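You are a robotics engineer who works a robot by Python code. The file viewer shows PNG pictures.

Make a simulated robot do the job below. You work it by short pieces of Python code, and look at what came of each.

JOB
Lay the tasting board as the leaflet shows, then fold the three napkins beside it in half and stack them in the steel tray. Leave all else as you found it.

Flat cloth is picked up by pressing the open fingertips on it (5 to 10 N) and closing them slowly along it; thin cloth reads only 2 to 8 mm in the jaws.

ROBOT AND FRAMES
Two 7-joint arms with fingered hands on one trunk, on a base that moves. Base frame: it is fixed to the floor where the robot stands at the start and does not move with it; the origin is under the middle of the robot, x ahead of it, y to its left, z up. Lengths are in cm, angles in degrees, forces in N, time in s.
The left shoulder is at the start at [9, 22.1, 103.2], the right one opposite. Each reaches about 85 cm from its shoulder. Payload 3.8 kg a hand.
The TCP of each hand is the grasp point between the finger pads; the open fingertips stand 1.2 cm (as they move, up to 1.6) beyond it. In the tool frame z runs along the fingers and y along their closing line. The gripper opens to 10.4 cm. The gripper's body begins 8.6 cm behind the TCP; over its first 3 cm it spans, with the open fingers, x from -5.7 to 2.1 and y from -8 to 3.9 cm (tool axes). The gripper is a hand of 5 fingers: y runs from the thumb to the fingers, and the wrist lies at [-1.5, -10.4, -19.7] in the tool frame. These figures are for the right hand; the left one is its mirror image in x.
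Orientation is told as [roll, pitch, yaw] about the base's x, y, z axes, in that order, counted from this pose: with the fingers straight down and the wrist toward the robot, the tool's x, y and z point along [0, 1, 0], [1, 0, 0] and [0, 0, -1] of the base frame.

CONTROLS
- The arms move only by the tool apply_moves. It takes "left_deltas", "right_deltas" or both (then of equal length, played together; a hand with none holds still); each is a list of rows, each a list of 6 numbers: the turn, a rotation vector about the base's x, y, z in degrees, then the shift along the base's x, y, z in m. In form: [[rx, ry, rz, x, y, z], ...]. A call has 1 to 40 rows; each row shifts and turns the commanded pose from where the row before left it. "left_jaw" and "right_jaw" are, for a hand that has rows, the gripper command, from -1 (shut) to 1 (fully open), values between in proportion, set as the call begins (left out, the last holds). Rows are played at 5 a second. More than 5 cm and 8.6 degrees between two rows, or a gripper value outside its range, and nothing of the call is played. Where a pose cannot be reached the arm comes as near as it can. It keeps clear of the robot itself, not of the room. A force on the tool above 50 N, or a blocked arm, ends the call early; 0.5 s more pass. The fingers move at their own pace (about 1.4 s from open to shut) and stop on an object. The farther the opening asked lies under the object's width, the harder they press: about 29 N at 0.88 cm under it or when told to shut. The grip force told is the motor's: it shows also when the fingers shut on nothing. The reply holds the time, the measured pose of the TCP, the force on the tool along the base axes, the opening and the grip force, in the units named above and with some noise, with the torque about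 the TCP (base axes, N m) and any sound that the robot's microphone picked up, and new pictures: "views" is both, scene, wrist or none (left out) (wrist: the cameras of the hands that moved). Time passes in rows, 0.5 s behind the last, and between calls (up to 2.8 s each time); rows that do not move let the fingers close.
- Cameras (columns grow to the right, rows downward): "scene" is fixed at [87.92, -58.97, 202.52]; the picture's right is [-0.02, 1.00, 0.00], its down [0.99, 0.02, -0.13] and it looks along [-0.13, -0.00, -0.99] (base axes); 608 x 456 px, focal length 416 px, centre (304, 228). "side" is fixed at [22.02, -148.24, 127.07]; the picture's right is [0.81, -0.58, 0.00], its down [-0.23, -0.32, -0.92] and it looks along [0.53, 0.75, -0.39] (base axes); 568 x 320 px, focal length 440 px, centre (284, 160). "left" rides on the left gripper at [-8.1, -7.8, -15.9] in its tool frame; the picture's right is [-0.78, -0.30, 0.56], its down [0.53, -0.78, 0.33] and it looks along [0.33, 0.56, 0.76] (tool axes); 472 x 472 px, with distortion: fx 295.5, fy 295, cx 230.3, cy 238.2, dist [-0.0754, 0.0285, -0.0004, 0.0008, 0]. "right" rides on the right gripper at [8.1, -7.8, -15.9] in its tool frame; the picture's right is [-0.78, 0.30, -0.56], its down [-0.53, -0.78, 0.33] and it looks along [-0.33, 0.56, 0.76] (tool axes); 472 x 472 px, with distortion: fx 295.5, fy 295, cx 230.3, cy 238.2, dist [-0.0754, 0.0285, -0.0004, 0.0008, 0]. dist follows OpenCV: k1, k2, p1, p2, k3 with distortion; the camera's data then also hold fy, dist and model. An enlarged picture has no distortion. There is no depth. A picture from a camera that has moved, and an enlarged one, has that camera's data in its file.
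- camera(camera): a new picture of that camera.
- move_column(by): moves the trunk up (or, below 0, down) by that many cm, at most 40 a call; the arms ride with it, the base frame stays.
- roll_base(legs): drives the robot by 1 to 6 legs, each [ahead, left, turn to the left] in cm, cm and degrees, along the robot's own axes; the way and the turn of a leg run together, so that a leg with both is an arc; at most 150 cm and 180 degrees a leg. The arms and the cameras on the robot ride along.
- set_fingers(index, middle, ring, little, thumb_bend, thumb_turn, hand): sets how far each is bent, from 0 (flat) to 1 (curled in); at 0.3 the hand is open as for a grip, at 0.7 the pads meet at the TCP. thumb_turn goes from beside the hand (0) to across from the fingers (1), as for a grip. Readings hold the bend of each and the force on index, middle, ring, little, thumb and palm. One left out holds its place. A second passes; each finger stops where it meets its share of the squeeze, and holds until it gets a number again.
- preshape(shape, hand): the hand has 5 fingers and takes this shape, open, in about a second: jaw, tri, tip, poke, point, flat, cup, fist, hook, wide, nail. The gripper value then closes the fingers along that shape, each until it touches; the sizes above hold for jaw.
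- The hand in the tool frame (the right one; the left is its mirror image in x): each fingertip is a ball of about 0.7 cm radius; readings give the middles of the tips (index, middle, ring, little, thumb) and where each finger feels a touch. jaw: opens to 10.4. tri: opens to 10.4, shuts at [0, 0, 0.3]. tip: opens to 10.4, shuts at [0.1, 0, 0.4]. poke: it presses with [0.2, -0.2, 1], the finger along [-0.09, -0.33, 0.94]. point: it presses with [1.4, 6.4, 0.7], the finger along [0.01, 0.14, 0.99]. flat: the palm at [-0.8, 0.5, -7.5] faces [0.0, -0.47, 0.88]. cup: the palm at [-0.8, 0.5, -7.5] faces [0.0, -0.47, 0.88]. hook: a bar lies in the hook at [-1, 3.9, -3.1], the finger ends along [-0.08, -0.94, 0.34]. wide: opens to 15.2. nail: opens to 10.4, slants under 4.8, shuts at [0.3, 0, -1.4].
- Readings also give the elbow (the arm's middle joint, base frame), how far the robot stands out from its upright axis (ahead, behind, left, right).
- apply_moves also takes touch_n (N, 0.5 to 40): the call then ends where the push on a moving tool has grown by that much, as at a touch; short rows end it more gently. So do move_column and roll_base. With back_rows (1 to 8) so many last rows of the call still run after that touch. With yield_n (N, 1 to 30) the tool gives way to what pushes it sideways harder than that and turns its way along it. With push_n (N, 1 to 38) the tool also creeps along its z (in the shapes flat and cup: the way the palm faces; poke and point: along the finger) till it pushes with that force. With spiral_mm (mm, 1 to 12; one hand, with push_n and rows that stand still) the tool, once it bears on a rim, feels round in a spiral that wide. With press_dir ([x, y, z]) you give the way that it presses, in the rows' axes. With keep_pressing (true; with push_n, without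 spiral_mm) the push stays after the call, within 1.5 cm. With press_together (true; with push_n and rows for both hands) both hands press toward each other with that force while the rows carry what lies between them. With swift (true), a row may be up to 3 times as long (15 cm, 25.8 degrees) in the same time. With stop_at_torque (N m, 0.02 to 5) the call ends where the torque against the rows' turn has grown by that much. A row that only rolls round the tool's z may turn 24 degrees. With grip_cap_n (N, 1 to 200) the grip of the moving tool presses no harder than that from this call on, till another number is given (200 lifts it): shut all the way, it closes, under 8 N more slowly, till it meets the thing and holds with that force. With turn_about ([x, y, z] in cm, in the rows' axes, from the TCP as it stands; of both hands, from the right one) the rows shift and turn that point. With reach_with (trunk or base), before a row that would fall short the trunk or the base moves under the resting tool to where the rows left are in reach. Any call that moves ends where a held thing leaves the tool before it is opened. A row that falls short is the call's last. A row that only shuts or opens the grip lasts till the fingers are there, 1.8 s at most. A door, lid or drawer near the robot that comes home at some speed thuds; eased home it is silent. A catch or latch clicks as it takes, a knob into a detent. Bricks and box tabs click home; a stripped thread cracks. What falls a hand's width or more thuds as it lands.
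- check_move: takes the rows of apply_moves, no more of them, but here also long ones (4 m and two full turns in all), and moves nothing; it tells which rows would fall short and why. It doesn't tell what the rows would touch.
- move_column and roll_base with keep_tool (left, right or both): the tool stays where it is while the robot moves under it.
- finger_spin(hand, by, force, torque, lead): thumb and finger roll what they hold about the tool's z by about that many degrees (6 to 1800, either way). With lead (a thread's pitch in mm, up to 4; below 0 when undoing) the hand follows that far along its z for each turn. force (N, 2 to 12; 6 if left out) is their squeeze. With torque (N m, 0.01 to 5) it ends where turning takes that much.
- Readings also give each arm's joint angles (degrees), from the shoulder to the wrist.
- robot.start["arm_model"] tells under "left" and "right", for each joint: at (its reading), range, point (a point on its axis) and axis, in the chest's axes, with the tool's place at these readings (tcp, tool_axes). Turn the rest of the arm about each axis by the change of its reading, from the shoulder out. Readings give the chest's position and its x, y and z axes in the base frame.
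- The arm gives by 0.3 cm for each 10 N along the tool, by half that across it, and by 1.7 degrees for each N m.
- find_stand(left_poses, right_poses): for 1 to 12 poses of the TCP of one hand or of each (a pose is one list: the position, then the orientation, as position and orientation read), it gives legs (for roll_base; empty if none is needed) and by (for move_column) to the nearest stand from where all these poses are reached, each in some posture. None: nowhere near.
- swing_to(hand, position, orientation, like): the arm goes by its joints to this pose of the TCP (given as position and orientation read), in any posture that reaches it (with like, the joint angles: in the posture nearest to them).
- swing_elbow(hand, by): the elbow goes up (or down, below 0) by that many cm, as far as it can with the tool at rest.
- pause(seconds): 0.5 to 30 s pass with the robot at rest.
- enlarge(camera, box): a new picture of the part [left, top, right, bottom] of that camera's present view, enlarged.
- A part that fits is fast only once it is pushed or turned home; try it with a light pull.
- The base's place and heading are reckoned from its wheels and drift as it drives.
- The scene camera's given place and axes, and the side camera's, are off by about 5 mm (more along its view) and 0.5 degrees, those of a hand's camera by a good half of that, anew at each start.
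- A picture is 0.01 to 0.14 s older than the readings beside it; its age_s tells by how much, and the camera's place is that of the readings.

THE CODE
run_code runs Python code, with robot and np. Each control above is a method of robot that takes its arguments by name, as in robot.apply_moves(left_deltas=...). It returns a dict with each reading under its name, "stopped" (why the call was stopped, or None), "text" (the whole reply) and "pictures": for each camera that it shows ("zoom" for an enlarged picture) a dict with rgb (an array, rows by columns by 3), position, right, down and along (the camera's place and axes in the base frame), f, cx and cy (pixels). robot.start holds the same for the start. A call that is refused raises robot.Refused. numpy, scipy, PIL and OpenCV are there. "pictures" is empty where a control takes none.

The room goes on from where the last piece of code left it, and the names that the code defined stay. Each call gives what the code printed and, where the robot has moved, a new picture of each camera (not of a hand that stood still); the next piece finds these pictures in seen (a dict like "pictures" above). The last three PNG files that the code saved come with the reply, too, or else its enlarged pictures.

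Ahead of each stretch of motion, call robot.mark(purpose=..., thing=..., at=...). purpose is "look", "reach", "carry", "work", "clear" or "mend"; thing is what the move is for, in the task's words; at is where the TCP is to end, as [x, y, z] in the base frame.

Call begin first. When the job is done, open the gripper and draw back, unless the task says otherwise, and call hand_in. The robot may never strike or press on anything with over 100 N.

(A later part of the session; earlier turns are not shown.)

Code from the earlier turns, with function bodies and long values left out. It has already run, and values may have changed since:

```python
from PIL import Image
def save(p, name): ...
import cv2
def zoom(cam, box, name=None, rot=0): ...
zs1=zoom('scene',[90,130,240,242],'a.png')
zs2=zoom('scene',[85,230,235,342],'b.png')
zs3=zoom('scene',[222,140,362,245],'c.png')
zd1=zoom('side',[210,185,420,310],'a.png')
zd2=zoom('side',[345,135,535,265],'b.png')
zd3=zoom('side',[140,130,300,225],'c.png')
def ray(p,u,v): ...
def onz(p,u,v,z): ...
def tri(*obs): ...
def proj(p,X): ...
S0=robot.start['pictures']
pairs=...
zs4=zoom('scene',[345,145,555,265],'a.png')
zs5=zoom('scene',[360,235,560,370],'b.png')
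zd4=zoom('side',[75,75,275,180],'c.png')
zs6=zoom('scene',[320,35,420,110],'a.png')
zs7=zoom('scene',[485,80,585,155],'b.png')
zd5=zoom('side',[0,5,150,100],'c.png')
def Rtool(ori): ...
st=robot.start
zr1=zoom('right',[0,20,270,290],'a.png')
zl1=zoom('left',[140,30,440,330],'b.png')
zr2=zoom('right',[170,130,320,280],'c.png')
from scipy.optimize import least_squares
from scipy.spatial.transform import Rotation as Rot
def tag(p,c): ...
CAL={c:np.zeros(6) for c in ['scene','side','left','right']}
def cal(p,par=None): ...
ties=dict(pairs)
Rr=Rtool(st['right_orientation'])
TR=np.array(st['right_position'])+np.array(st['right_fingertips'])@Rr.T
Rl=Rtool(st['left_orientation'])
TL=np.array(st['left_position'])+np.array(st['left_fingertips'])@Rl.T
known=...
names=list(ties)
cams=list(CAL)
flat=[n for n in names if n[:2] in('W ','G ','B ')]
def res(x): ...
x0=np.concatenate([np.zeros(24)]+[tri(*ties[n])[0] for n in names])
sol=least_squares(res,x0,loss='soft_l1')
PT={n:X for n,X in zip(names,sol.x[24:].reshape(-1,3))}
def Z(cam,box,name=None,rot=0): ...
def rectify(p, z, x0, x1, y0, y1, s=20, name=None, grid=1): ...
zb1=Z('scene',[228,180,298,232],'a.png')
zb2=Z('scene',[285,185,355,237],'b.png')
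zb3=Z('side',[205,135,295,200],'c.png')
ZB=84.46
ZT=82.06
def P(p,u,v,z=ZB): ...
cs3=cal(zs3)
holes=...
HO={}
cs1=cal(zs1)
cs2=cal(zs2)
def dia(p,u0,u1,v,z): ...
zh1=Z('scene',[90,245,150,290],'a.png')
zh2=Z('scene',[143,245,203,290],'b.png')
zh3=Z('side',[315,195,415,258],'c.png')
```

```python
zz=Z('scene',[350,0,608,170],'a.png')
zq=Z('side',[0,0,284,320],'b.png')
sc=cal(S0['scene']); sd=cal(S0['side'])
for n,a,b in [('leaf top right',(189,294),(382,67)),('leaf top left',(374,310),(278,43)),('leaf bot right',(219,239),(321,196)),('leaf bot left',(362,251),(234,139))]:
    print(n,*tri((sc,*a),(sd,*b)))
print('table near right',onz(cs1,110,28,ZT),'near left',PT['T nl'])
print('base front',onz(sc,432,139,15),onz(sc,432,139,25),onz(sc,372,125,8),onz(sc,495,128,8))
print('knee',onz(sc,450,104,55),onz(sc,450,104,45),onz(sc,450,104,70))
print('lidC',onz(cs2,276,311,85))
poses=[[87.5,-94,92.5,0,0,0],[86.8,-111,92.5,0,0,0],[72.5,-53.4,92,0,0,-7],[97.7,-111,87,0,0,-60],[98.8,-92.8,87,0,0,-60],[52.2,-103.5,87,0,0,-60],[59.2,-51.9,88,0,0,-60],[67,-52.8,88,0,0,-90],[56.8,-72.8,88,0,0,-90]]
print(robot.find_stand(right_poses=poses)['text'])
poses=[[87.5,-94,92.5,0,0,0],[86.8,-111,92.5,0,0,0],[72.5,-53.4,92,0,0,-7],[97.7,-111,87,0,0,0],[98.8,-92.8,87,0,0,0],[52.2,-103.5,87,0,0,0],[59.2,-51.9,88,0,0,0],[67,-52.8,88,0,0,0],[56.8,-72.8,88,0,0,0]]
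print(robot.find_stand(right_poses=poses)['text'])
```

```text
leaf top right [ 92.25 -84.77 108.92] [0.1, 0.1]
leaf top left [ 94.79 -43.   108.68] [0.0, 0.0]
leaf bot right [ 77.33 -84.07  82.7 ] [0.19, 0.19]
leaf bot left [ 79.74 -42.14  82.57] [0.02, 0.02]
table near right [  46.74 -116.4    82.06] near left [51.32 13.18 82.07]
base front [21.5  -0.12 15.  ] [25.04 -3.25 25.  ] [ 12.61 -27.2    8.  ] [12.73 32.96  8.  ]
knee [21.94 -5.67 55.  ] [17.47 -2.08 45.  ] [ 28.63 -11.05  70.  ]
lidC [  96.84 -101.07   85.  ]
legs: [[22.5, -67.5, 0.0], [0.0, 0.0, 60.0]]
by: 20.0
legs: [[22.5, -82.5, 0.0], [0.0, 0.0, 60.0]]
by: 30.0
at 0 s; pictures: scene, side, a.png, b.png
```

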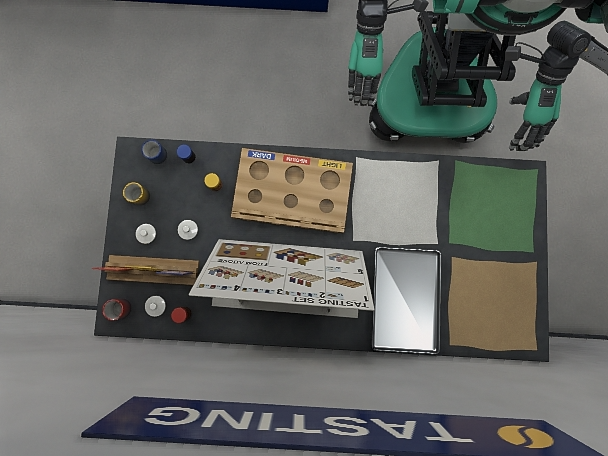

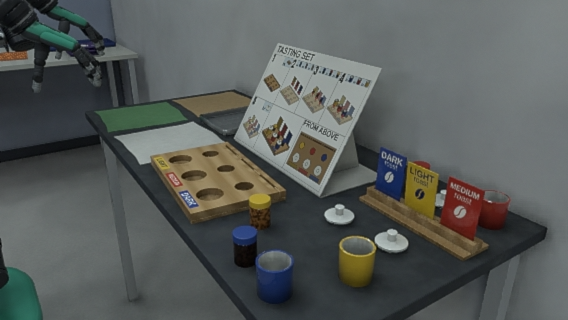

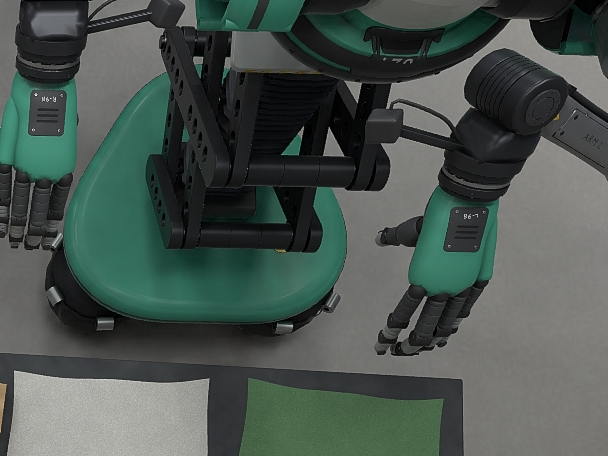

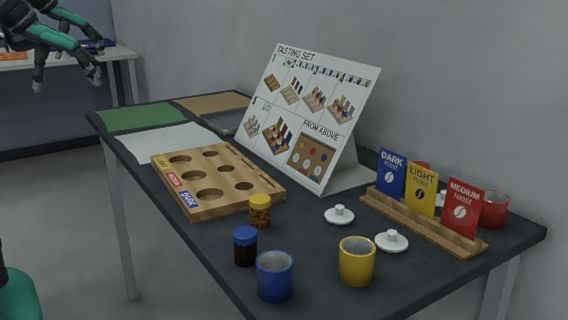

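```python
def ony(p,u,v,y):
    o,d=ray(p,u,v); return o+d*(y-o[1])/d[1]
print('upper bar',ony(zz,296,172,0),'lower bar',ony(zz,241,235,0),'base front',ony(zz,195,320,0),'chest front',ony(zz,385,80,0),ony(zz,296,72,0))
AM=robot.start['arm_model']
def fk(h,q,full=False):
    m=AM[h]; R=np.eye(3); t=np.zeros(3); pts=[];axs=[]
    for i in range(7):
        p=np.array(m['point'][i]); a=np.array(m['axis'][i]); a=a/np.linalg.norm(a)
        pts.append(R@p+t); axs.append(R@a)
        th=np.radians(q[i]-m['at'][i]); K=np.array([[0,-a[2],a[1]],[a[2],0,-a[0]],[-a[1],a[0],0]])
        Ri=np.eye(3)+np.sin(th)*K+(1-np.cos(th))*K@K
        t=R@(p-Ri@p)+t; R=R@Ri
    X=R@np.array(m['tcp'])+t; RR=R@np.array(m['tool_axes']).T
    return (X,RR,np.array(pts),np.array(axs)) if full else (X,RR)
def ik(h,X,R,q0,chest,it=80):
    cp,cR=chest; Xc=cR.T@(np.array(X)-cp); Rc=cR.T@R
    rg=np.array(AM[h]['range']); q=np.array(q0,float); mid=rg.mean(1); half=(rg[:,1]-rg[:,0])/2
    for k in range(it):
        x,r,pts,axs=fk(h,q,True)
        e=np.concatenate([Xc-x,20*Rot.from_matrix(Rc@r.T).as_rotvec()])
        J=np.concatenate([np.cross(axs,x-pts).T,20*axs.T])
        Ji=J.T@np.linalg.inv(J@J.T+1.0*np.eye(6))
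        dq=Ji@e
        if k<it-15:
            u=(q-mid)/half; dq+=(np.eye(7)-np.linalg.pinv(J)@J)@(-0.15*u**5)
        dq=np.degrees(dq); s=np.abs(dq).max()
        if s>15: dq*=15/s
        q=np.clip(q+dq,rg[:,0]+1,rg[:,1]-1)
    x,r,pts,axs=fk(h,q,True)
    err=np.linalg.norm(Xc-x)+20*np.linalg.norm(Rot.from_matrix(Rc@r.T).as_rotvec())
    return q,err,np.minimum(q-rg[:,0],rg[:,1]-q).min(),cp+cR@pts[3]
def chest_of(r): return np.array(r['chest position']),np.array(r['chest axes']).T
for h in ['right','left']:
    x,r,pts,axs=fk(h,AM[h]['at'],True); print(h,np.linalg.norm(pts[3]-pts[1]),np.linalg.norm(pts[5]-pts[3]),r.T@(pts[5]-x),r.T@axs[6])
def mkchest(x,y,z,tilt,yaw=0):
    R=Rot.from_euler('z',yaw,degrees=True).as_matrix()
    return np.array([x,y,z]), R@Rot.from_euler('y',tilt,degrees=True).as_matrix()
tests={'cardB':[87.5,-94,93,0],'cardR':[86.8,-111,93,0],'slotY':[72.5,-53.4,92,-7],'cupR':[97.7,-111,87,0],'cupR-40':[97.7,-111,87,-40],'jarR':[98.8,-92.8,87,0],'cupB':[52.2,-103.5,87,0],'cupB60':[52.2,-103.5,87,60],'jarB':[52.6,-94.2,87,0],'jarB60':[52.6,-94.2,87,60],'hY0':[59.2,-51.9,88,0],'hY-60':[59.2,-51.9,88,-60],'hY90':[59.2,-51.9,88,83],'jY-70':[67,-52.8,88,-70],'jY-45':[67,-52.8,88,-45],'jR-70':[65.8,-63.2,88,-70],'jB-70':[64.5,-73.7,88,-70]}
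for ch in [mkchest(25,-72,118,8),mkchest(25,-66,118,8),mkchest(25,-66,125,4)]:
    print(ch[0])
    for k,(x,y,z,yaw) in tests.items():
        q,e,m,el=ik('right',[x,y,z],Rtool([0,0,yaw]),[50,60,-30,90,60,-30,0],ch)
        print('  ',k,np.round(q),round(e,1),round(m),np.round(el))
```

```text
upper bar [14.75 -0.   65.02] lower bar [14.23  0.   41.9 ] base front [20.22  0.   15.81] chest front [16.59  0.   91.45] [-0.61 -0.   66.06]
right 29.353699937145915 32.9406268914239 [ -1.5  -10.44 -19.73] [-0.   0.6  0.8]
left 29.34624507496658 32.93182958780152 [  1.5  -10.44 -19.72] [ 0.  -0.6 -0.8]
[ 25 -72 118]
   cardB [ 65.  42. -51.  89.  44. -73.  36.] 0.0 42 [  49. -112.  106.]
   cardR [ 59.  57. -42.  81.  59. -64.  15.] 0.0 51 [  44. -117.  108.]
   slotY [ 82. -10. -84.  76.  36. -95.  89.] 0.0 13 [ 56. -86. 110.]
   cupR [ 79.  25. -42.  20.  55. -50. -14.] 0.0 18 [  56. -104.  111.]
   cupR-40 [ 77.  19. -37.  25.  16. -60.  44.] 0.0 23 [  56. -102.  110.]
   jarR [ 74.  16. -48.  39.  39. -56.  17.] 0.0 37 [  56. -100.  108.]
   cupB [ 43. 126. -77. 143.  16. -31.  83.] 16.8 1 [  21. -120.  130.]
   cupB60 [ 65. 115. -87. 135. 118. -36. -63.] 0.0 9 [  21. -122.  123.]
   jarB [ 29. 119. -58. 143.  16. -51.  95.] 31.8 1 [  26. -121.  129.]
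   jarB60 [ 27. 109. -51. 143.  93. -22. -27.] 2.5 1 [  28. -122.  125.]
   hY0 [  51.  -13.  -77.   95.    3. -109.   79.] 0.0 6 [ 48. -85.  98.]
   hY-60 [  34.  -22.  -58.   68.  -34. -114.  104.] 18.9 1 [ 42. -81.  95.]
   hY90 [ 67.   7. -78.  99.  58. -64.   3.] 0.0 30 [ 54. -95. 103.]
   jY-70 [  83.  -22.  -93.   42.   56. -114.  143.] 16.1 1 [ 54. -80. 111.]
   jY-45 [  78.  -22.  -88.   59.   39. -112.  124.] 4.8 1 [ 53. -80. 109.]
   jR-70 [  29.  -22.  -41.   79.  -52. -114.   92.] 13.8 1 [ 40. -81.  94.]
   jB-70 [  14.  -22.  -35.  102.  -65. -114.   75.] 6.6 1 [ 34. -82.  91.]
[ 25 -66 118]
   cardB [ 63.  48. -48.  88.  48. -70.  29.] 0.0 45 [  47. -108.  107.]
   cardR [ 60.  58. -40.  73.  64. -62.   4.] 0.0 53 [  44. -112.  109.]
   slotY [ 77.   1. -80.  90.  32. -99.  86.] 0.0 16 [ 56. -86. 108.]
   cupR [ 86.  23. -48.   3.  69. -46. -29.] 2.3 1 [ 56. -97. 114.]
   cupR-40 [ 79.  23. -38.  20.  21. -55.  38.] 1.2 18 [ 56. -98. 111.]
   jarR [ 74.  20. -46.  37.  44. -54.   9.] 0.0 35 [ 56. -96. 108.]
   cupB [ 44. 128. -80. 143.  21. -20.  76.] 4.7 1 [  20. -113.  130.]
   cupB60 [ 76. 117. -95. 126. 123. -46. -74.] 0.0 18 [  19. -115.  121.]
   jarB [ 40. 123. -72. 143.  16. -38.  87.] 22.1 1 [  23. -114.  129.]
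   jarB60 [ 54. 112. -77. 139. 112. -31. -54.] 0.0 5 [  23. -116.  124.]
   hY0 [  34.   -7.  -67.  108.  -14. -110.   62.] 0.0 5 [ 43. -82.  92.]
   hY-60 [  18.  -22.  -52.   83.  -56. -114.   89.] 15.6 1 [ 35. -75.  92.]
   hY90 [ 63.  18. -74. 109.  59. -66.   0.] 0.0 35 [ 53. -94. 102.]
   jY-70 [  52.  -22.  -56.   63.  -11. -114.  117.] 11.1 1 [ 48. -75. 100.]
   jY-45 [  38.  -22.  -53.   78.  -31. -114.   86.] 4.7 1 [ 44. -75.  96.]
   jR-70 [  21.  -22.  -36.   92.  -61. -114.   81.] 9.7 1 [ 37. -76.  92.]
   jB-70 [  11.  -22.  -30.  111.  -66. -114.   67.] 2.5 1 [ 33. -76.  91.]
[ 25 -66 125]
   cardB [ 50.  45. -45.  84.  43. -63.  29.] 0.0 52 [  46. -107.  111.]
   cardR [ 49.  55. -39.  68.  62. -54.   2.] 0.0 61 [  43. -111.  113.]
   slotY [ 55.  -1. -72.  86.  12. -95.  78.] 0.0 20 [ 52. -85. 107.]
   cupR [ 74.  22. -53.   3.  78. -39. -32.] 4.6 1 [ 56. -97. 117.]
   cupR-40 [ 68.  23. -39.  22.  20. -49.  42.] 3.0 20 [ 55. -98. 114.]
   jarR [ 73.  10. -50.  11.  53. -39.  -3.] 0.1 9 [ 57. -91. 116.]
   cupB [ 35. 114. -87. 138.  -6. -25.  97.] 0.0 6 [  24. -116.  132.]
   cupB60 [  63.  109. -100.  119.  128.  -34.  -84.] 0.0 25 [  23. -117.  128.]
   jarB [ 13. 102. -64. 143.  -4. -46.  98.] 5.2 1 [  30. -117.  129.]
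   jarB60 [ 31. 103. -72. 131. 108. -19. -56.] 0.0 13 [  28. -117.  129.]
   hY0 [ 19.  -5. -66. 103. -22. -98.  61.] 0.0 17 [ 38. -83.  97.]
   hY-60 [  17.  -22.  -56.   75.  -42. -114.  103.] 8.2 1 [ 37. -75. 100.]
   hY90 [ 48.  17. -74. 103.  52. -62.  -7.] 0.0 40 [ 50. -94. 105.]
   jY-70 [  56.  -22.  -75.   54.   18. -114.  135.] 3.1 1 [ 50. -75. 109.]
   jY-45 [  38.  -19.  -63.   71.  -15. -113.  100.] 0.0 2 [ 45. -76. 103.]
   jR-70 [  15.  -22.  -38.   85.  -51. -114.   93.] 2.7 1 [ 36. -75.  99.]
   jB-70 [   4.  -18.  -30.  106.  -57. -111.   78.] 0.0 4 [ 31. -78.  97.]
at 0 s; pictures: none, as the robot has not moved
```

```python
import time
def armsol(h,X,R,chest,n=72):
    # elbow circle analytic-ish: sample by numeric from wrist point
    cp,cR=chest; Xc=cR.T@(np.array(X,float)-cp); Rc=cR.T@R
    sg=-1 if h=='right' else 1
    S=np.array([3.97,22.1*sg,0.02]); W=Xc+Rc@np.array([1.5*sg,-10.44,-19.73])
    d=np.linalg.norm(W-S); L1,L2=29.35,32.94
    if d>61.3 or d<22: return None
    a=(L1*L1-L2*L2+d*d)/(2*d); rr=np.sqrt(L1*L1-a*a); u=(W-S)/d
    e1=np.cross(u,[0,0,1.]); e1/=np.linalg.norm(e1); e2=np.cross(e1,u)
    th=np.linspace(0,2*np.pi,n,endpoint=False)
    E=S+a*u+rr*(np.outer(np.cos(th),e1)+np.outer(np.sin(th),e2))
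    ua=(E-S)/L1; fa=(W-E)/L2; ha=Rc@np.array([0,.6,.8])
    j6=np.degrees(np.arccos(np.clip(fa@ha,-1,1)))
    j2=np.degrees(np.arcsin(np.clip(ua[:,1]*sg,-1,1)))-0
    Ew=cp+E@cR.T
    m=np.minimum(115-j6,j2+23); m=np.minimum(m,(Ew[:,2]-98)*4)
    m=np.minimum(m,(61.5-d)*8); m=np.minimum(m,(d-21)*4)
    return m.max(),d
T={'cardB':[87.5,-94,93,-2],'cardR':[86.8,-111,93,-2],'cardRup':[86.8,-111,99,-2],'slotY':[72.5,-53.4,92,-7],'slotYup':[72.5,-53.4,97,-7],'cupR':[97.7,-111,87,10],'jarR':[98.8,-92.8,87,30],'lidC':[96.8,-101,84,10],'cupB':[52.2,-103.5,87,90],'cupBup':[52.2,-103.5,96,90],'jarB':[52.6,-94.2,87,100],'jarBup':[52.6,-94.2,96,100],'hY':[59.2,-51.9,88,83],'hB':[56.8,-72.8,88,83],'hBup':[56.8,-72.8,94,83],'jY':[67,-52.8,88,110],'jB':[64.5,-73.7,88,110]}
RT={k:Rtool([0,0,v[3]]) for k,v in T.items()}
for var in ['const','upright']:
    out=[]
    for dz in [0,5,10,15,20,25]:
        tilt=16.4 if var=='const' else 16.4*max(0,1-dz/25); cx=5.2 if var=='const' else 5.2*max(0,1-dz/25)
        best=[]
        for bx in [16,20,24]:
            for by in range(-95,-55,4):
                for yaw in [0,10,20,30,40]:
                    ch=mkchest(bx+cx*np.cos(np.radians(yaw)),by+cx*np.sin(np.radians(yaw)),104.3+dz,tilt,yaw)
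                    ms=[]
                    for k,v in T.items():
                        s=armsol('right',v[:3],RT[k],ch,36); ms.append(-99 if s is None else s[0])
                        if s is None: break
                    best.append((round(min(ms),1),bx,by,yaw,list(T)[int(np.argmin(ms))]))
        best.sort(reverse=True); print(var,dz,best[:5])
```

```text
const 0 [(np.float64(17.1), 16, -79, 20, 'jarB'), (np.float64(14.5), 20, -75, 10, 'slotYup'), (np.float64(14.2), 20, -71, 10, 'cupR'), (np.float64(13.6), 16, -75, 20, 'cupR'), (np.float64(11.2), 16, -79, 30, 'jarB')]
const 5 [(np.float64(16.3), 16, -79, 20, 'jarB'), (np.float64(15.4), 20, -75, 10, 'slotYup'), (np.float64(14.9), 20, -71, 10, 'cupR'), (np.float64(14.3), 16, -75, 20, 'cupR'), (np.float64(12.6), 16, -83, 20, 'slotYup')]
const 10 [(np.float64(16.6), 16, -79, 20, 'jarBup'), (np.float64(15.7), 20, -75, 10, 'slotYup'), (np.float64(13.0), 16, -83, 20, 'jarBup'), (np.float64(12.3), 20, -71, 10, 'cupR'), (np.float64(11.6), 16, -75, 20, 'cupR')]
const 15 [(np.float64(15.5), 20, -75, 10, 'slotY'), (np.float64(14.8), 16, -79, 20, 'jarR'), (np.float64(13.0), 16, -83, 20, 'slotY'), (np.float64(10.7), 16, -79, 30, 'jarBup'), (np.float64(10.1), 24, -71, 0, 'slotY')]
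const 20 [(np.float64(14.8), 16, -79, 30, 'jarBup'), (np.float64(12.6), 20, -75, 20, 'jarBup'), (np.float64(11.0), 24, -71, 10, 'hBup'), (np.float64(10.5), 20, -71, 20, 'hBup'), (np.float64(9.1), 16, -83, 30, 'jarBup')]
const 25 [(np.float64(14.8), 16, -83, 40, 'jarBup'), (np.float64(14.6), 16, -83, 30, 'jarR'), (np.float64(14.5), 20, -79, 20, 'jarBup'), (np.float64(14.4), 24, -75, 10, 'jarBup'), (np.float64(14.4), 16, -87, 30, 'jarBup')]
upright 0 [(np.float64(17.1), 16, -79, 20, 'jarB'), (np.float64(14.5), 20, -75, 10, 'slotYup'), (np.float64(14.2), 20, -71, 10, 'cupR'), (np.float64(13.6), 16, -75, 20, 'cupR'), (np.float64(11.2), 16, -79, 30, 'jarB')]
upright 5 [(np.float64(16.2), 16, -79, 20, 'jarR'), (np.float64(14.9), 20, -75, 10, 'slotYup'), (np.float64(12.6), 16, -79, 30, 'jarB'), (np.float64(12.0), 16, -75, 30, 'hB'), (np.float64(11.3), 16, -83, 20, 'slotYup')]
upright 10 [(np.float64(15.1), 16, -79, 30, 'jarBup'), (np.float64(13.5), 20, -75, 20, 'jarBup'), (np.float64(13.2), 16, -75, 30, 'cupR'), (np.float64(10.9), 24, -71, 10, 'hBup'), (np.float64(10.5), 20, -71, 20, 'hBup')]
upright 15 [(np.float64(16.2), 20, -75, 20, 'cupR'), (np.float64(14.5), 24, -71, 10, 'cupR'), (np.float64(13.6), 16, -79, 40, 'hBup'), (np.float64(13.5), 16, -83, 30, 'jarBup'), (np.float64(13.0), 16, -79, 30, 'cupR')]
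upright 20 [(np.float64(15.4), 20, -75, 30, 'cupR'), (np.float64(14.3), 16, -83, 40, 'jarBup'), (np.float64(12.6), 24, -71, 20, 'hBup'), (np.float64(11.0), 20, -79, 30, 'jarBup'), (np.float64(10.6), 16, -87, 40, 'jarBup')]
upright 25 [(np.float64(18.0), 20, -79, 40, 'jarBup'), (np.float64(16.6), 24, -75, 30, 'jarBup'), (np.float64(14.7), 24, -79, 20, 'jarR'), (np.float64(12.3), 20, -83, 40, 'jarBup'), (np.float64(11.1), 24, -71, 30, 'cupR')]
at 0 s; pictures: none, as the robot has not moved
```

```python
za=Z('scene',[240,0,380,105],'a.png')
zb=Z('scene',[0,0,304,228],'b.png')
print(onz(sc,328,11,0),onz(sc,130,3,0))
```

```text
[-52.47 -49.29   0.  ] [ -54.52 -154.      0.  ]
at 0 s; pictures: a.png, b.png
```

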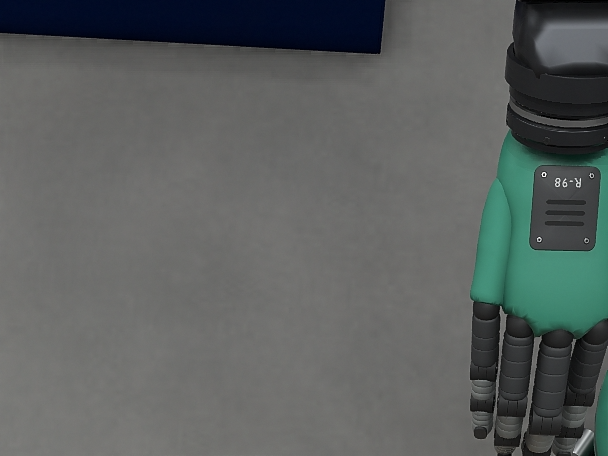

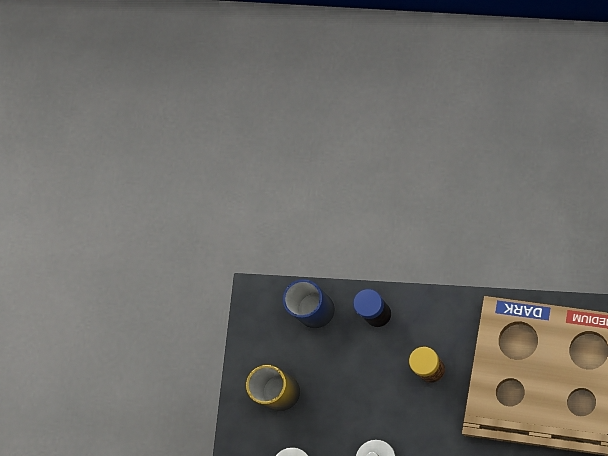

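```python
def show(r,h='right',extra=()):
    ks=['time','stopped']+[h+'_'+k for k in ['position','orientation','force','moment','finger_gap','grip_force','finger forces','joint angles','elbow']]+list(extra)
    print(' | '.join('%s %s'%(k.replace(h+'_',''),r.get(k)) for k in ks))
robot.mark(purpose='reach',thing='the cards for the tasting board',at=[68,-105,112])
r=robot.move_column(by=8); show(r,extra=['chest position','chest axes','trunk travel left (down, up)'])
r=robot.roll_base(legs=[[3.4,-79.2,20]]); print(r['text'])
LAST=r
```

```text
time 1.6 | stopped None | position [38.28, -44.12, 112.35] | orientation [0.2, 0.3, 0.0] | force [-0.9, 0.2, -0.8] | moment [-0.01, -0.01, 0.03] | finger_gap 10.36 | grip_force 0.1 | finger forces [0.1, 0.0, 0.0, 0.1, 0.0, 0.0] | joint angles [69.7, 115.4, -33.4, 116.4, 108.1, -73.2, 11.4] | elbow [-2.58, -49.34, 120.28] | chest position [1.93, -0.02, 113.14] | chest axes [[0.986, 0.0001, -0.167], [0.0, 1.0, 0.0002], [0.167, -0.0002, 0.986]] | trunk travel left (down, up) [-20.5, 25.1]
time: 7.0
left_position: [65.62, -67.09, 112.93]
left_orientation: [0.1, 0.2, 19.5]
left_force: [0.8, -0.6, -0.5]
left_moment: [-0.03, 0.0, -0.03]
left_finger_gap: 10.37
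left_grip_force: 0.0
left_shape: jaw
left_bend: [0.3, 0.3, 0.3, 0.3, 0.3, 0.97]
left_finger forces: [0.0, 0.0, 0.1, 0.0, 0.0, 0.0]
left_fingertips: [[-0.52, 5.81, 0.31], [1.13, 5.84, 0.43], [2.85, 6.0, -0.04], [4.28, 5.7, -1.92], [-0.03, -5.87, 0.21]]
left_joint angles: [100.9, 2.5, -57.0, 90.2, 50.2, -115.2, 67.6]
left_elbow: [42.98, -44.3, 114.87]
right_position: [67.59, -104.76, 112.41]
right_orientation: [0.0, 0.1, 19.5]
right_force: [-0.1, -0.7, -0.5]
right_moment: [-0.04, -0.02, 0.02]
right_finger_gap: 10.36
right_grip_force: 0.1
right_shape: jaw
right_bend: [0.3, 0.3, 0.3, 0.3, 0.3, 0.97]
right_finger forces: [0.1, 0.0, 0.0, 0.0, 0.0, 0.0]
right_fingertips: [[0.6, 5.77, 0.29], [-1.06, 5.97, 0.41], [-2.78, 5.91, -0.04], [-4.34, 5.73, -1.93], [0.03, -5.97, 0.2]]
right_joint angles: [69.6, 115.3, -33.2, 116.2, 108.1, -73.3, 11.4]
right_elbow: [31.04, -123.4, 120.34]
trunk travel left (down, up): [-20.5, 25.2]
robot x, y, heading: [16.8, -75.83, 19.5]
stands out: [56.7, 32.8, 33.6, 56.1]
chest position: [18.55, -75.24, 113.12]
chest axes: [[0.9296, 0.3289, -0.1662], [-0.3335, 0.9428, 0.0005], [0.1569, 0.055, 0.9861]]
at 7 s; pictures: scene, right, left, side
```

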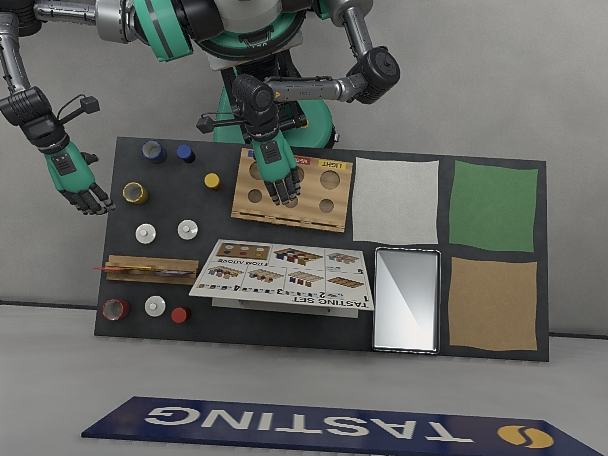

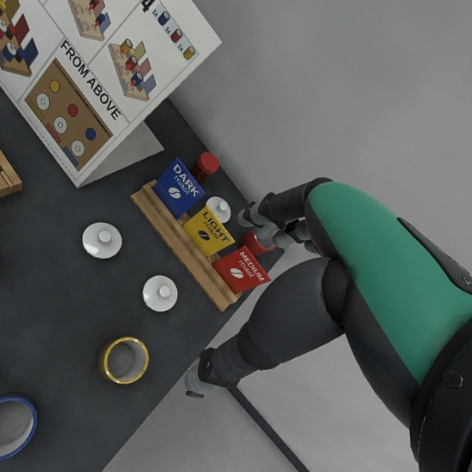

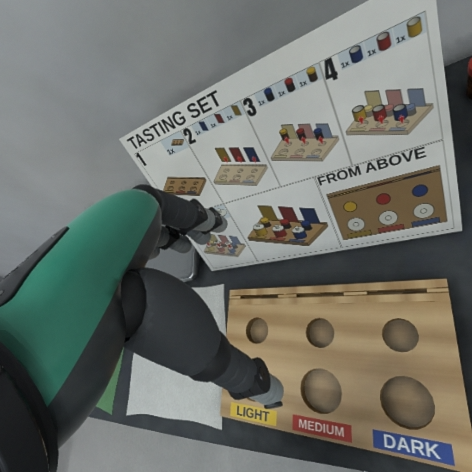

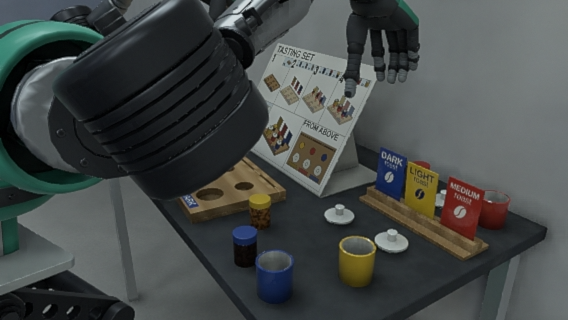

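```python
S1={k:tag(v,k) for k,v in seen.items()}; R1=LAST
print(S1['scene']['position'],S1['scene']['right'],S1['side']['position'])
def ZR(cam,box,name=None): return tag(zoom(cam,box,name),cam)
r1a=ZR('right',[120,140,290,310],'a.png')
r1b=ZR('right',[0,150,200,470],'b.png')
l1a=ZR('left',[215,230,472,472],'c.png')
```

```text
[ 87.92 -58.97 202.52] [-0.02  1.    0.  ] [  22.02 -148.24  127.07]
at 7 s; pictures: a.png, b.png, c.png
```

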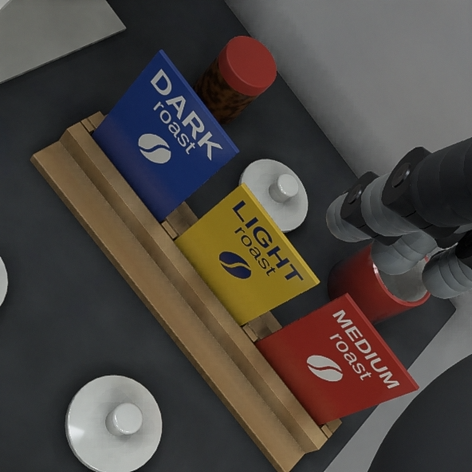

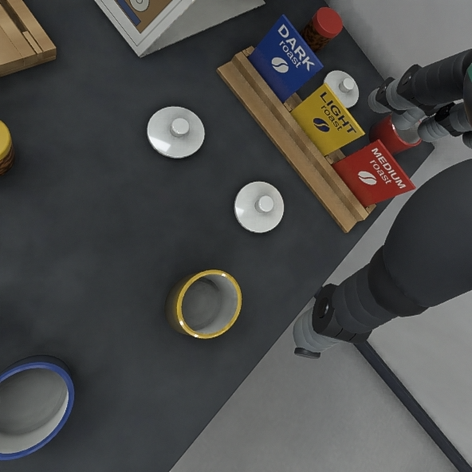

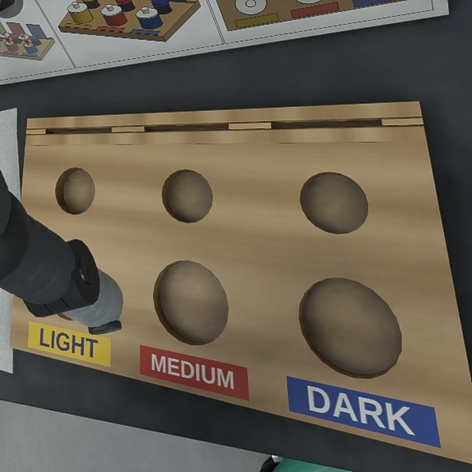

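```python
s1a=ZR('scene',[40,145,140,220],'a.png')
d1a=ZR('side',[315,20,445,105],'b.png')
l1b=ZR('left',[200,10,470,280],'c.png')
def tipsw(r,h):
    return np.array(r[h+'_position'])+np.array(r[h+'_fingertips'])@Rtool(r[h+'_orientation']).T
print(proj(cal(s1a),tipsw(R1,'right')));print(proj(cal(d1a),tipsw(R1,'right')))
```

```text
[[434.11 364.84]
 [393.27 384.41]
 [341.4  395.28]
 [271.73 395.34]
 [336.4   73.61]]
[[285.   222.11]
 [325.24 229.55]
 [366.87 224.33]
 [409.27 181.88]
 [163.65 281.32]]
at 7 s; pictures: a.png, b.png, c.png
```

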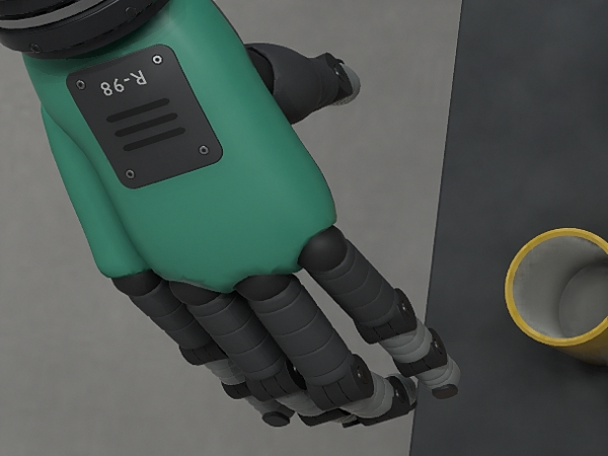

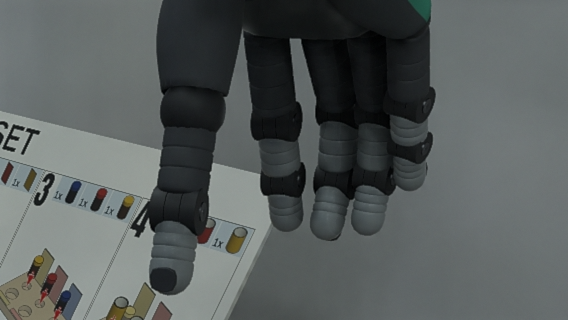

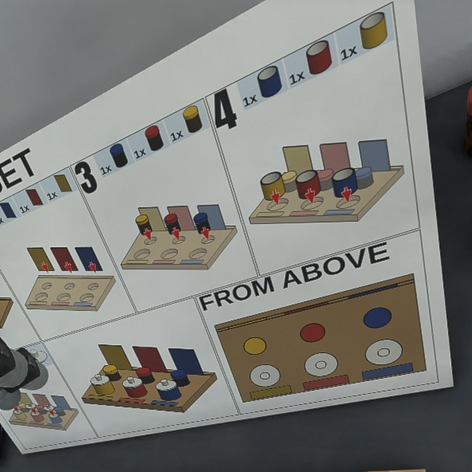

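```python
print(r1a['along'],S1['right']['along'],r1a['position'],S1['right']['position'])
DR={0:np.zeros(3),1:np.zeros(3)}; DC={0:np.zeros(3),1:np.array([16.8,-75.8,0])}
def drift(k,d=None):
    d=DR[k] if d is None else d
    R=Rot.from_euler('z',d[2],degrees=True).as_matrix(); return R, DC[k]-R@DC[k]+np.array([d[0],d[1],0])
def calw(p,par=None,d=None):
    q=cal(p,par)
    if p['cam'] in('left','right') and p.get('stand',0):
        R,t=drift(p['stand'],d); q['position']=R@q['position']+t
        for k in('right','down','along'): q[k]=R@q[k]
    return q
for p in [r1a,r1b,l1a,l1b,S1['left'],S1['right']]: p['stand']=1
ties['board near-left top']=ties['board near-left top'][:2]+((zr2,71,305),)
def add(n,*o): ties[n]=ties.get(n,())+tuple(o)
add('blue card TL',(r1a,161.5,49.5)); add('blue card TR',(r1a,238,152))
add('yellow card TL',(r1a,242,184)); add('yellow card TR',(r1a,318,283))
add('red card TL',(r1a,347.5,293)); add('red card TR',(r1a,417.5,388))
add('red jar top',(r1a,251,62)); add('lidB knob',(r1a,127.5,418),(r1b,265.5,203.5)); add('lidA knob',(r1b,180.5,126))
add('lidC knob',(zs2,276,311),(r1a,287.5,185.5)); add('yellow cup top',(r1b,209,304))
add('board far-right top',(r1b,56,48),(l1a,420,101),(zb1,26,322),(zb3,460,271))
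add('board far-left top',(l1a,27,118),(zb2,513,414),(zb3,172,34))
add('board h jar blue',(zs3,143.5,243.5),(l1a,334,203),(zb3,255,252))
add('board h jar red',(zs3,298.5,265),(l1a,187.5,196),(zb3,165.5,166))
add('board h jar yellow',(zs3,454,286.5),(l1a,75,191),(zb3,89.5,92.5))
add('board h cup red',(zs3,315,152.5),(l1a,191,301.5))
add('board h cup blue',(zs3,161,131.5),(l1a,350,326),(zd3,249.5,216))
for p,c in [(zb1,'scene'),(zb2,'scene'),(zb3,'side'),(zh1,'scene'),(zh2,'scene'),(zh3,'side')]:
    # these were stored calibrated: restore the raw pose
    for k in('position','right','down','along'): p[k]=S0[c][k]
T1=tipsw(R1,'right')
known1=[(T1[4],d1a,171,275),(T1[0],d1a,286,215),(T1[1],d1a,328,223),(T1[2],d1a,367,219),(T1[3],d1a,409,176),(T1[4],s1a,341,82),(T1[0],s1a,440,378)]
def bundle(verbose=True):
    global PT
    names=list(ties); nd=len(DR)-1
    grps=[([n for n in names if n[:2] in('W ','G ','B ')],.06),([n for n in names if n.startswith('board')],.03),([n for n in names if 'card T' in n],.05),([n for n in names if 'cup top' in n],.04),([n for n in names if 'jar top' in n],.04),([n for n in names if 'knob' in n],.04),(['T nl','T fl','table far right'],.08)]
    grps=[([names.index(n) for n in g],s) for g,s in grps]
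    pics={}
    for i,n in enumerate(names):
        for p,u,v in ties[n]: pics.setdefault(id(p),(p,[],[])); pics[id(p)][1].append(i); pics[id(p)][2].append((u,v))
    def res(x):
        Pp={c:x[6*i:6*i+6] for i,c in enumerate(cams)}; D={0:np.zeros(3)}
        for k in range(nd): D[k+1]=x[24+3*k:27+3*k]
        X=x[24+3*nd:].reshape(-1,3); r=[]
        for p,ii,uv in pics.values():
            r+=list(((proj(calw(p,Pp[p['cam']],D[p.get('stand',0)]),X[ii])-np.array(uv))/(1.0 if p['cam'] in('scene','side') else 2.0)).ravel())
        for k,kn in KN.items():
            R,t=drift(k,D[k])
            for Xk,p,u,v in kn: r+=list((proj(cal(p,Pp[p['cam']]),R@Xk+t)[0]-[u,v])/3)
        for c in cams:
            s=1 if c in('scene','side') else .6
            r+=list(Pp[c][:3]/(0.35*s))+list(Pp[c][3:]/(np.array([.35,.35,.7])*s))
        for g,s in grps: zz=X[g,2]; r+=list((zz-zz.mean())/s)
        return np.array(r)
    x0=np.concatenate([CAL[c] for c in cams]+[DR[k+1] for k in range(nd)]+[tri(*[(calw(p),u,v) for p,u,v in ties[n]])[0] for n in names])
    sol=least_squares(res,x0,loss='soft_l1')
    for i,c in enumerate(cams): CAL[c]=sol.x[6*i:6*i+6].copy(); print(c,CAL[c])
    for k in range(nd): DR[k+1]=sol.x[24+3*k:27+3*k].copy()
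    print('drift',DR)
    PT={n:X for n,X in zip(names,sol.x[24+3*nd:].reshape(-1,3))}
    if verbose:
        for n in names: print(n,PT[n],[np.round(proj(calw(p),PT[n])[0]-[u,v],1).tolist() for p,u,v in ties[n]])
    for k,kn in KN.items():
        R,t=drift(k); print([np.round(proj(cal(p),R@Xk+t)[0]-[u,v],1).tolist() for Xk,p,u,v in kn])
KN={0:known,1:known1}
bundle()
```

```text
[ 0.63 -0.13 -0.76] [ 0.63 -0.13 -0.76] [ 57.81 -99.72 128.38] [ 57.81 -99.72 128.38]
scene [-0.48  0.12 -0.03 -0.17  0.26 -1.25]
side [-0.04 -0.03 -0.2  -0.1   0.13 -0.09]
left [ 0.06  0.13  0.13  0.01 -0.    0.22]
right [-0.43 -0.33 -0.08 -0.32  0.32 -0.16]
drift {0: array([0., 0., 0.]), 1: array([-0.02, -0.32,  0.52])}
board near-right top [ 50.08 -78.11  84.3 ] [[-0.2, -0.0], [-0.1, -0.3]]
board near-left top [ 53.81 -45.23  84.3 ] [[0.2, -0.0], [-0.8, 0.9], [4.5, -3.5]]
board far-left top [ 74.57 -47.61  84.3 ] [[-0.0, -0.4], [-0.7, -0.1], [-0.2, -0.5], [1.2, 0.2], [-0.3, 0.5], [-0.2, -0.4]]
board far-right top [ 70.75 -80.45  84.31] [[0.1, -0.2], [-0.3, -0.2], [-0.8, -0.1], [0.5, 0.0], [0.1, 0.2], [0.3, 0.7]]
blue cup top [  52.14 -103.58   87.74] [[-0.1, -0.0], [-0.0, -0.1]]
yellow cup top [  64.8  -107.95   87.74] [[0.2, -0.3], [0.2, -0.1], [1.0, 0.1]]
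blue jar top [ 52.53 -94.23  87.61] [[-0.2, -0.1], [-0.0, -0.4]]
yellow jar top [ 60.86 -85.78  87.63] [[-0.1, 0.3], [-0.3, 0.1]]
lidA knob [ 74.63 -93.15  84.82] [[0.1, -0.1], [0.3, -0.0], [-0.5, 0.0]]
lidB knob [  76.07 -105.34   84.82] [[0.2, 0.2], [0.0, -0.1], [-0.3, 0.7], [0.4, 0.3]]
red cup top [  97.69 -111.03   87.75] [[0.4, -0.1], [0.4, 0.2]]
red jar top [ 98.77 -92.9   87.63] [[0.0, 0.1], [0.2, 0.2], [-1.0, 0.1]]
red card TR [  86.7  -114.73   93.74] [[-0.1, 0.1], [-0.3, -0.5], [1.0, 0.9]]
red card TL [  86.88 -107.76   93.76] [[-0.1, 0.3], [0.1, -0.6], [-2.0, 2.0]]
yellow card TR [  85.92 -106.13   93.77] [[0.0, 0.0], [-0.2, 0.7], [0.7, -0.5]]
yellow card TL [ 86.09 -99.22  93.78] [[0.3, 0.1], [0.2, 0.3], [-0.3, 0.4]]
blue card TR [ 87.4  -97.68  93.75] [[-0.2, -0.0], [-0.2, -0.3], [0.0, -0.2]]
blue card TL [ 87.63 -90.75  93.77] [[0.3, -0.1], [0.9, -0.2], [-1.3, 0.9]]
table far right [ 105.49 -118.48   81.83] [[0.1, -0.1], [0.1, -0.1]]
W nl [ 51.84 -19.06  82.05] [[-0.1, 0.0], [-0.0, -0.3], [0.3, -0.1], [-0.1, 0.8]]
W nr [ 51.44 -43.98  82.06] [[-0.7, -0.1], [0.1, -0.1], [-0.4, 0.2], [-0.8, -0.5]]
W fl [ 77.09 -19.75  82.08] [[0.5, -0.1], [0.5, 0.8], [0.2, 0.8], [0.3, 0.6]]
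W fr [ 76.65 -44.73  82.05] [[0.1, 0.1], [-0.2, 0.6], [0.3, 0.0]]
G nr [ 51.68 -14.06  82.05] [[-0.1, -0.3], [0.1, -0.2], [-0.4, -0.3]]
G nl [53.85 10.8  82.06] [[-0.0, 0.3], [-0.3, 0.2]]
G fl [78.92  8.2  82.04] [[-0.2, 0.2], [-0.4, -0.5]]
G fr [ 76.76 -16.43  82.06] [[0.1, -0.6], [0.8, 0.2], [-0.1, -0.1], [-0.5, 0.1]]
B nr [ 80.74 -15.79  82.04] [[0.2, -0.1], [0.1, -0.1], [0.2, -1.2], [0.5, 0.1]]
B nl [81.65  9.07 82.05] [[-0.3, 0.4], [-0.0, 0.2], [-1.4, -0.2]]
B fl [106.79   8.01  82.05] [[0.1, -0.1], [0.3, -0.2], [0.5, 0.2]]
B fr [105.98 -16.91  82.05] [[-0.0, -0.0], [-0.5, -0.1]]
T nl [51.21 13.35 81.85] [[0.2, -0.3], [0.4, 0.4]]
T fl [109.86  11.26  81.83] [[0.0, 0.0], [-0.1, -0.2], [1.2, -0.2]]
lidC knob [  96.79 -101.15   84.82] [[-0.2, -0.0], [-0.3, -0.7]]
board h jar blue [ 64.46 -73.7   84.3 ] [[0.1, 0.0], [0.3, -0.4], [-0.0, 0.1]]
board h jar red [ 65.68 -63.25  84.3 ] [[-0.0, -0.1], [-0.0, -0.3], [0.0, -0.1]]
board h jar yellow [ 66.91 -52.78  84.3 ] [[0.0, -0.1], [0.3, -0.6], [-0.0, -0.0]]
board h cup red [ 57.93 -62.35  84.3 ] [[-0.2, -0.0], [-0.9, 0.0]]
board h cup blue [ 56.7 -72.8  84.3] [[0.1, -0.1], [-0.9, 0.9], [0.4, 0.2]]
[[2.6, -1.7], [3.4, 0.1], [1.7, 5.0], [0.6, -0.9], [-0.9, -1.5], [-1.8, 1.7]]
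[[-2.8, 0.4], [-0.2, 1.9], [-2.0, 1.1], [0.5, -0.2], [0.8, 0.4], [-2.3, -0.3], [-0.6, -5.9]]
at 7 s; pictures: none, as the robot has not moved
```

```python
STAND=1
def w2r(X):
    R,t=drift(STAND); return R.T@(np.array(X,float)-t)
def r2w(X):
    R,t=drift(STAND); return R@np.array(X,float)+t
def pose(r,h): return np.array(r[h+'_position'],float),Rtool(r[h+'_orientation'])
def jaw(gap): return float(np.clip(gap/10.4*2-1,-1,1))
from scipy.spatial.transform import Slerp
def smooth_path(Ps,Rs,rad=4.0,vmax=4.0,wmax=7.0,n=None,acc=1.3,vend=0.0):
    # corner-rounded path through poses -> list of (P,R) at 5 Hz
    Ps=[np.array(p,float) for p in Ps]
    seg=[max(np.linalg.norm(Ps[i+1]-Ps[i]),np.degrees(Rot.from_matrix(Rs[i+1]@Rs[i].T).magnitude())*vmax/wmax,1e-6) for i in range(len(Ps)-1)]
    s=np.concatenate([[0],np.cumsum(seg)]); L=s[-1]
    sl=Slerp(s,Rot.from_matrix(np.array(Rs)))
    rads=rad if hasattr(rad,'__len__') else [rad]*(len(Ps)-2)
    def lin(t): return np.array([np.interp(t,s,[p[k] for p in Ps]) for k in range(3)])
    def at(t):
        for i in range(1,len(Ps)-1):
            r_=min(rads[i-1],seg[i-1]/2 if i>1 else seg[i-1]*.8,seg[i]/2 if i<len(Ps)-2 else seg[i]*.8)
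            if r_>0 and abs(t-s[i])<r_:
                u=(t-s[i]+r_)/(2*r_); return (1-u)**2*lin(s[i]-r_)+2*u*(1-u)*Ps[i]+u*u*lin(s[i]+r_)
        return lin(t)
    if n is None:
        n=1
        while True:
            v=np.array([min(vmax,acc*(i+.7),vend+acc*(n-i-.3)) for i in range(n)])
            if v.sum()>=L: break
            n+=1
    v=np.array([min(vmax,acc*(i+.7),vend+acc*(n-i-.3)) for i in range(n)])
    ts=np.minimum(np.cumsum(v)/v.sum()*L,L)
    return [(at(t),sl(t).as_matrix()) for t in ts]
def rows_of(P0,R0,path):
    out=[]
    for Pn,Rn in path:
        out.append([float(a) for a in list(np.degrees(Rot.from_matrix(Rn@R0.T).as_rotvec()))+list((Pn-P0)/100)]); P0,R0=Pn,Rn
    return out
def plan(h,wps,world=True,**kw):
    P0,R0=pose(LAST,h); Ps=[P0];Rs=[R0]
    for w in wps:
        X=w2r(w[:3]) if world else np.array(w[:3],float)
        if len(w)==3: R=Rs[-1]
        else:
            o=[0,0,w[3]] if len(w)==4 else list(w[3:6]); R=Rtool(o)
            if world: R=drift(STAND)[0].T@R
        Ps.append(X);Rs.append(R)
    return rows_of(P0,R0,smooth_path(Ps,Rs,**kw))
def both(l,r,**kw):
    a=plan('left',l,**kw); b=plan('right',r,**kw); n=max(len(a),len(b))
    return plan('left',l,n=n,**kw),plan('right',r,n=n,**kw)
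def run(quiet=False,**kw):
    global LAST
    r=robot.apply_moves(**kw); LAST=r
    if not quiet:
        for h in('left','right'):
            if kw.get(h+'_deltas') is not None: show(r,h); print('   world',r2w(r[h+'_position']))
        for k in r:
            if 'sound' in k or 'heard' in k: print(k,r[k])
    return r
robot.mark(purpose='reach',thing='the red MEDIUM card',at=[86.5,-111.5,97])
LAST=robot.preshape(shape='tri',hand='right'); print(LAST['text'])
a=ZR('scene',[35,140,135,215],'a.png'); b=ZR('side',[315,0,445,105],'b.png')
```

```text
time: 7.9
left_position: [65.59, -67.04, 112.94]
left_orientation: [0.1, 0.2, 19.5]
left_force: [-1.3, 0.3, 1.1]
left_moment: [-0.04, -0.01, -0.02]
left_finger_gap: 10.37
left_grip_force: 0.0
left_shape: jaw
left_bend: [0.3, 0.3, 0.3, 0.3, 0.3, 0.97]
left_finger forces: [0.1, 0.0, 0.0, 0.0, 0.0, 0.0]
left_fingertips: [[-0.52, 5.81, 0.31], [1.13, 5.84, 0.43], [2.85, 6.0, -0.04], [4.28, 5.7, -1.92], [-0.03, -5.87, 0.21]]
left_joint angles: [100.9, 2.5, -57.0, 90.2, 50.2, -115.2, 67.6]
left_elbow: [42.98, -44.3, 114.87]
right_position: [67.56, -104.72, 112.44]
right_orientation: [0.0, 0.1, 19.5]
right_force: [-0.1, 0.1, -0.5]
right_moment: [-0.01, 0.01, -0.01]
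right_finger_gap: 10.19
right_grip_force: 0.0
right_shape: tri
right_bend: [0.31, 0.3, 0.93, 0.93, 0.3, 0.97]
right_finger forces: [0.0, 0.0, 0.0, 0.0, 0.0, 0.1]
right_fingertips: [[0.91, 5.81, 0.3], [-0.9, 5.86, 0.45], [-2.55, -0.75, -5.11], [-3.68, -0.93, -5.65], [0.03, -5.97, 0.2]]
right_joint angles: [69.6, 115.4, -33.2, 116.3, 108.1, -73.3, 11.4]
right_elbow: [31.04, -123.4, 120.34]
trunk travel left (down, up): [-20.5, 25.2]
robot x, y, heading: [16.79, -75.82, 19.5]
stands out: [56.7, 32.8, 33.6, 56.0]
chest position: [18.52, -75.19, 113.12]
chest axes: [[0.9297, 0.3289, -0.1661], [-0.3335, 0.9428, 0.0001], [0.1566, 0.0553, 0.9861]]
at 8 s; pictures: scene, side, a.png, b.png
```

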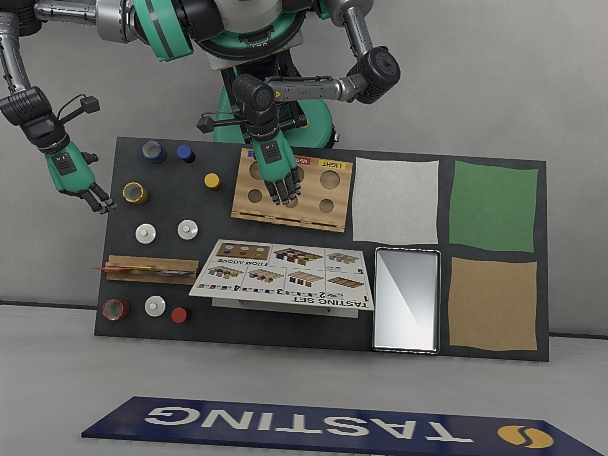

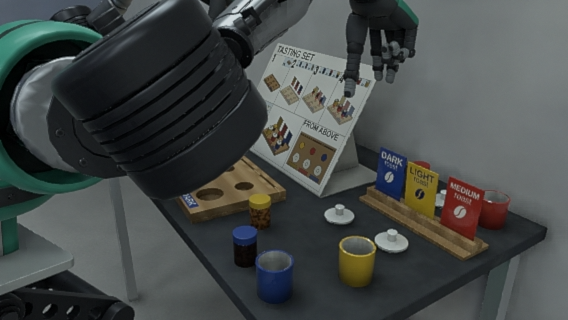

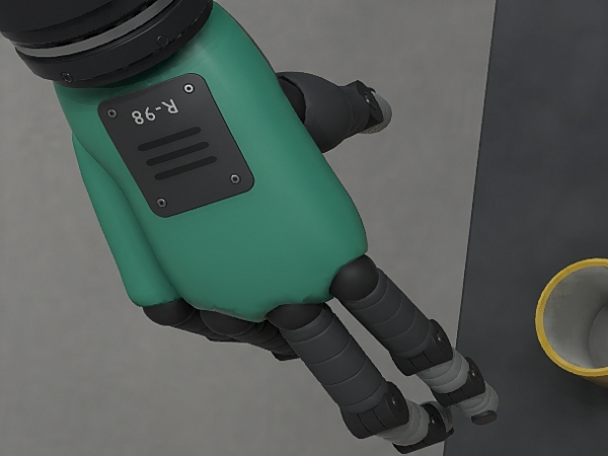

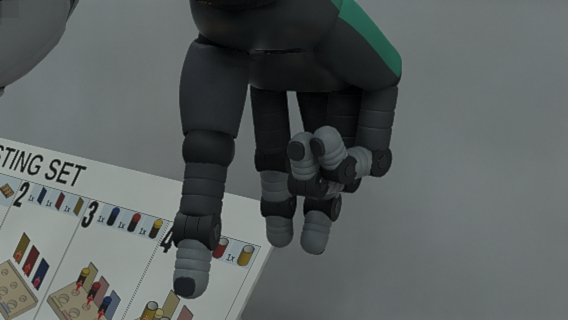

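```python
L,Rr_=both([[62,-27,102,-70]],[[86.4,-111.25,97.5,-2.2]])
print(len(L),robot.check_move(left_deltas=L,right_deltas=Rr_)['text'])
```

```text
16 every row is in reach
left fingertips at the last pose, as now bent (base frame): [[64.0, -32.7, 101.8], [65.6, -32.2, 101.7], [67.2, -31.8, 102.1], [68.5, -31.0, 104.0], [60.6, -21.5, 101.9]]
right fingertips at the last pose, as now bent (base frame): [[91.9, -110.9, 97.3], [92.0, -112.7, 97.2], [85.3, -114.0, 102.8], [85.0, -115.1, 103.3], [80.2, -111.3, 97.4]]
at 8 s; pictures: scene, side
```

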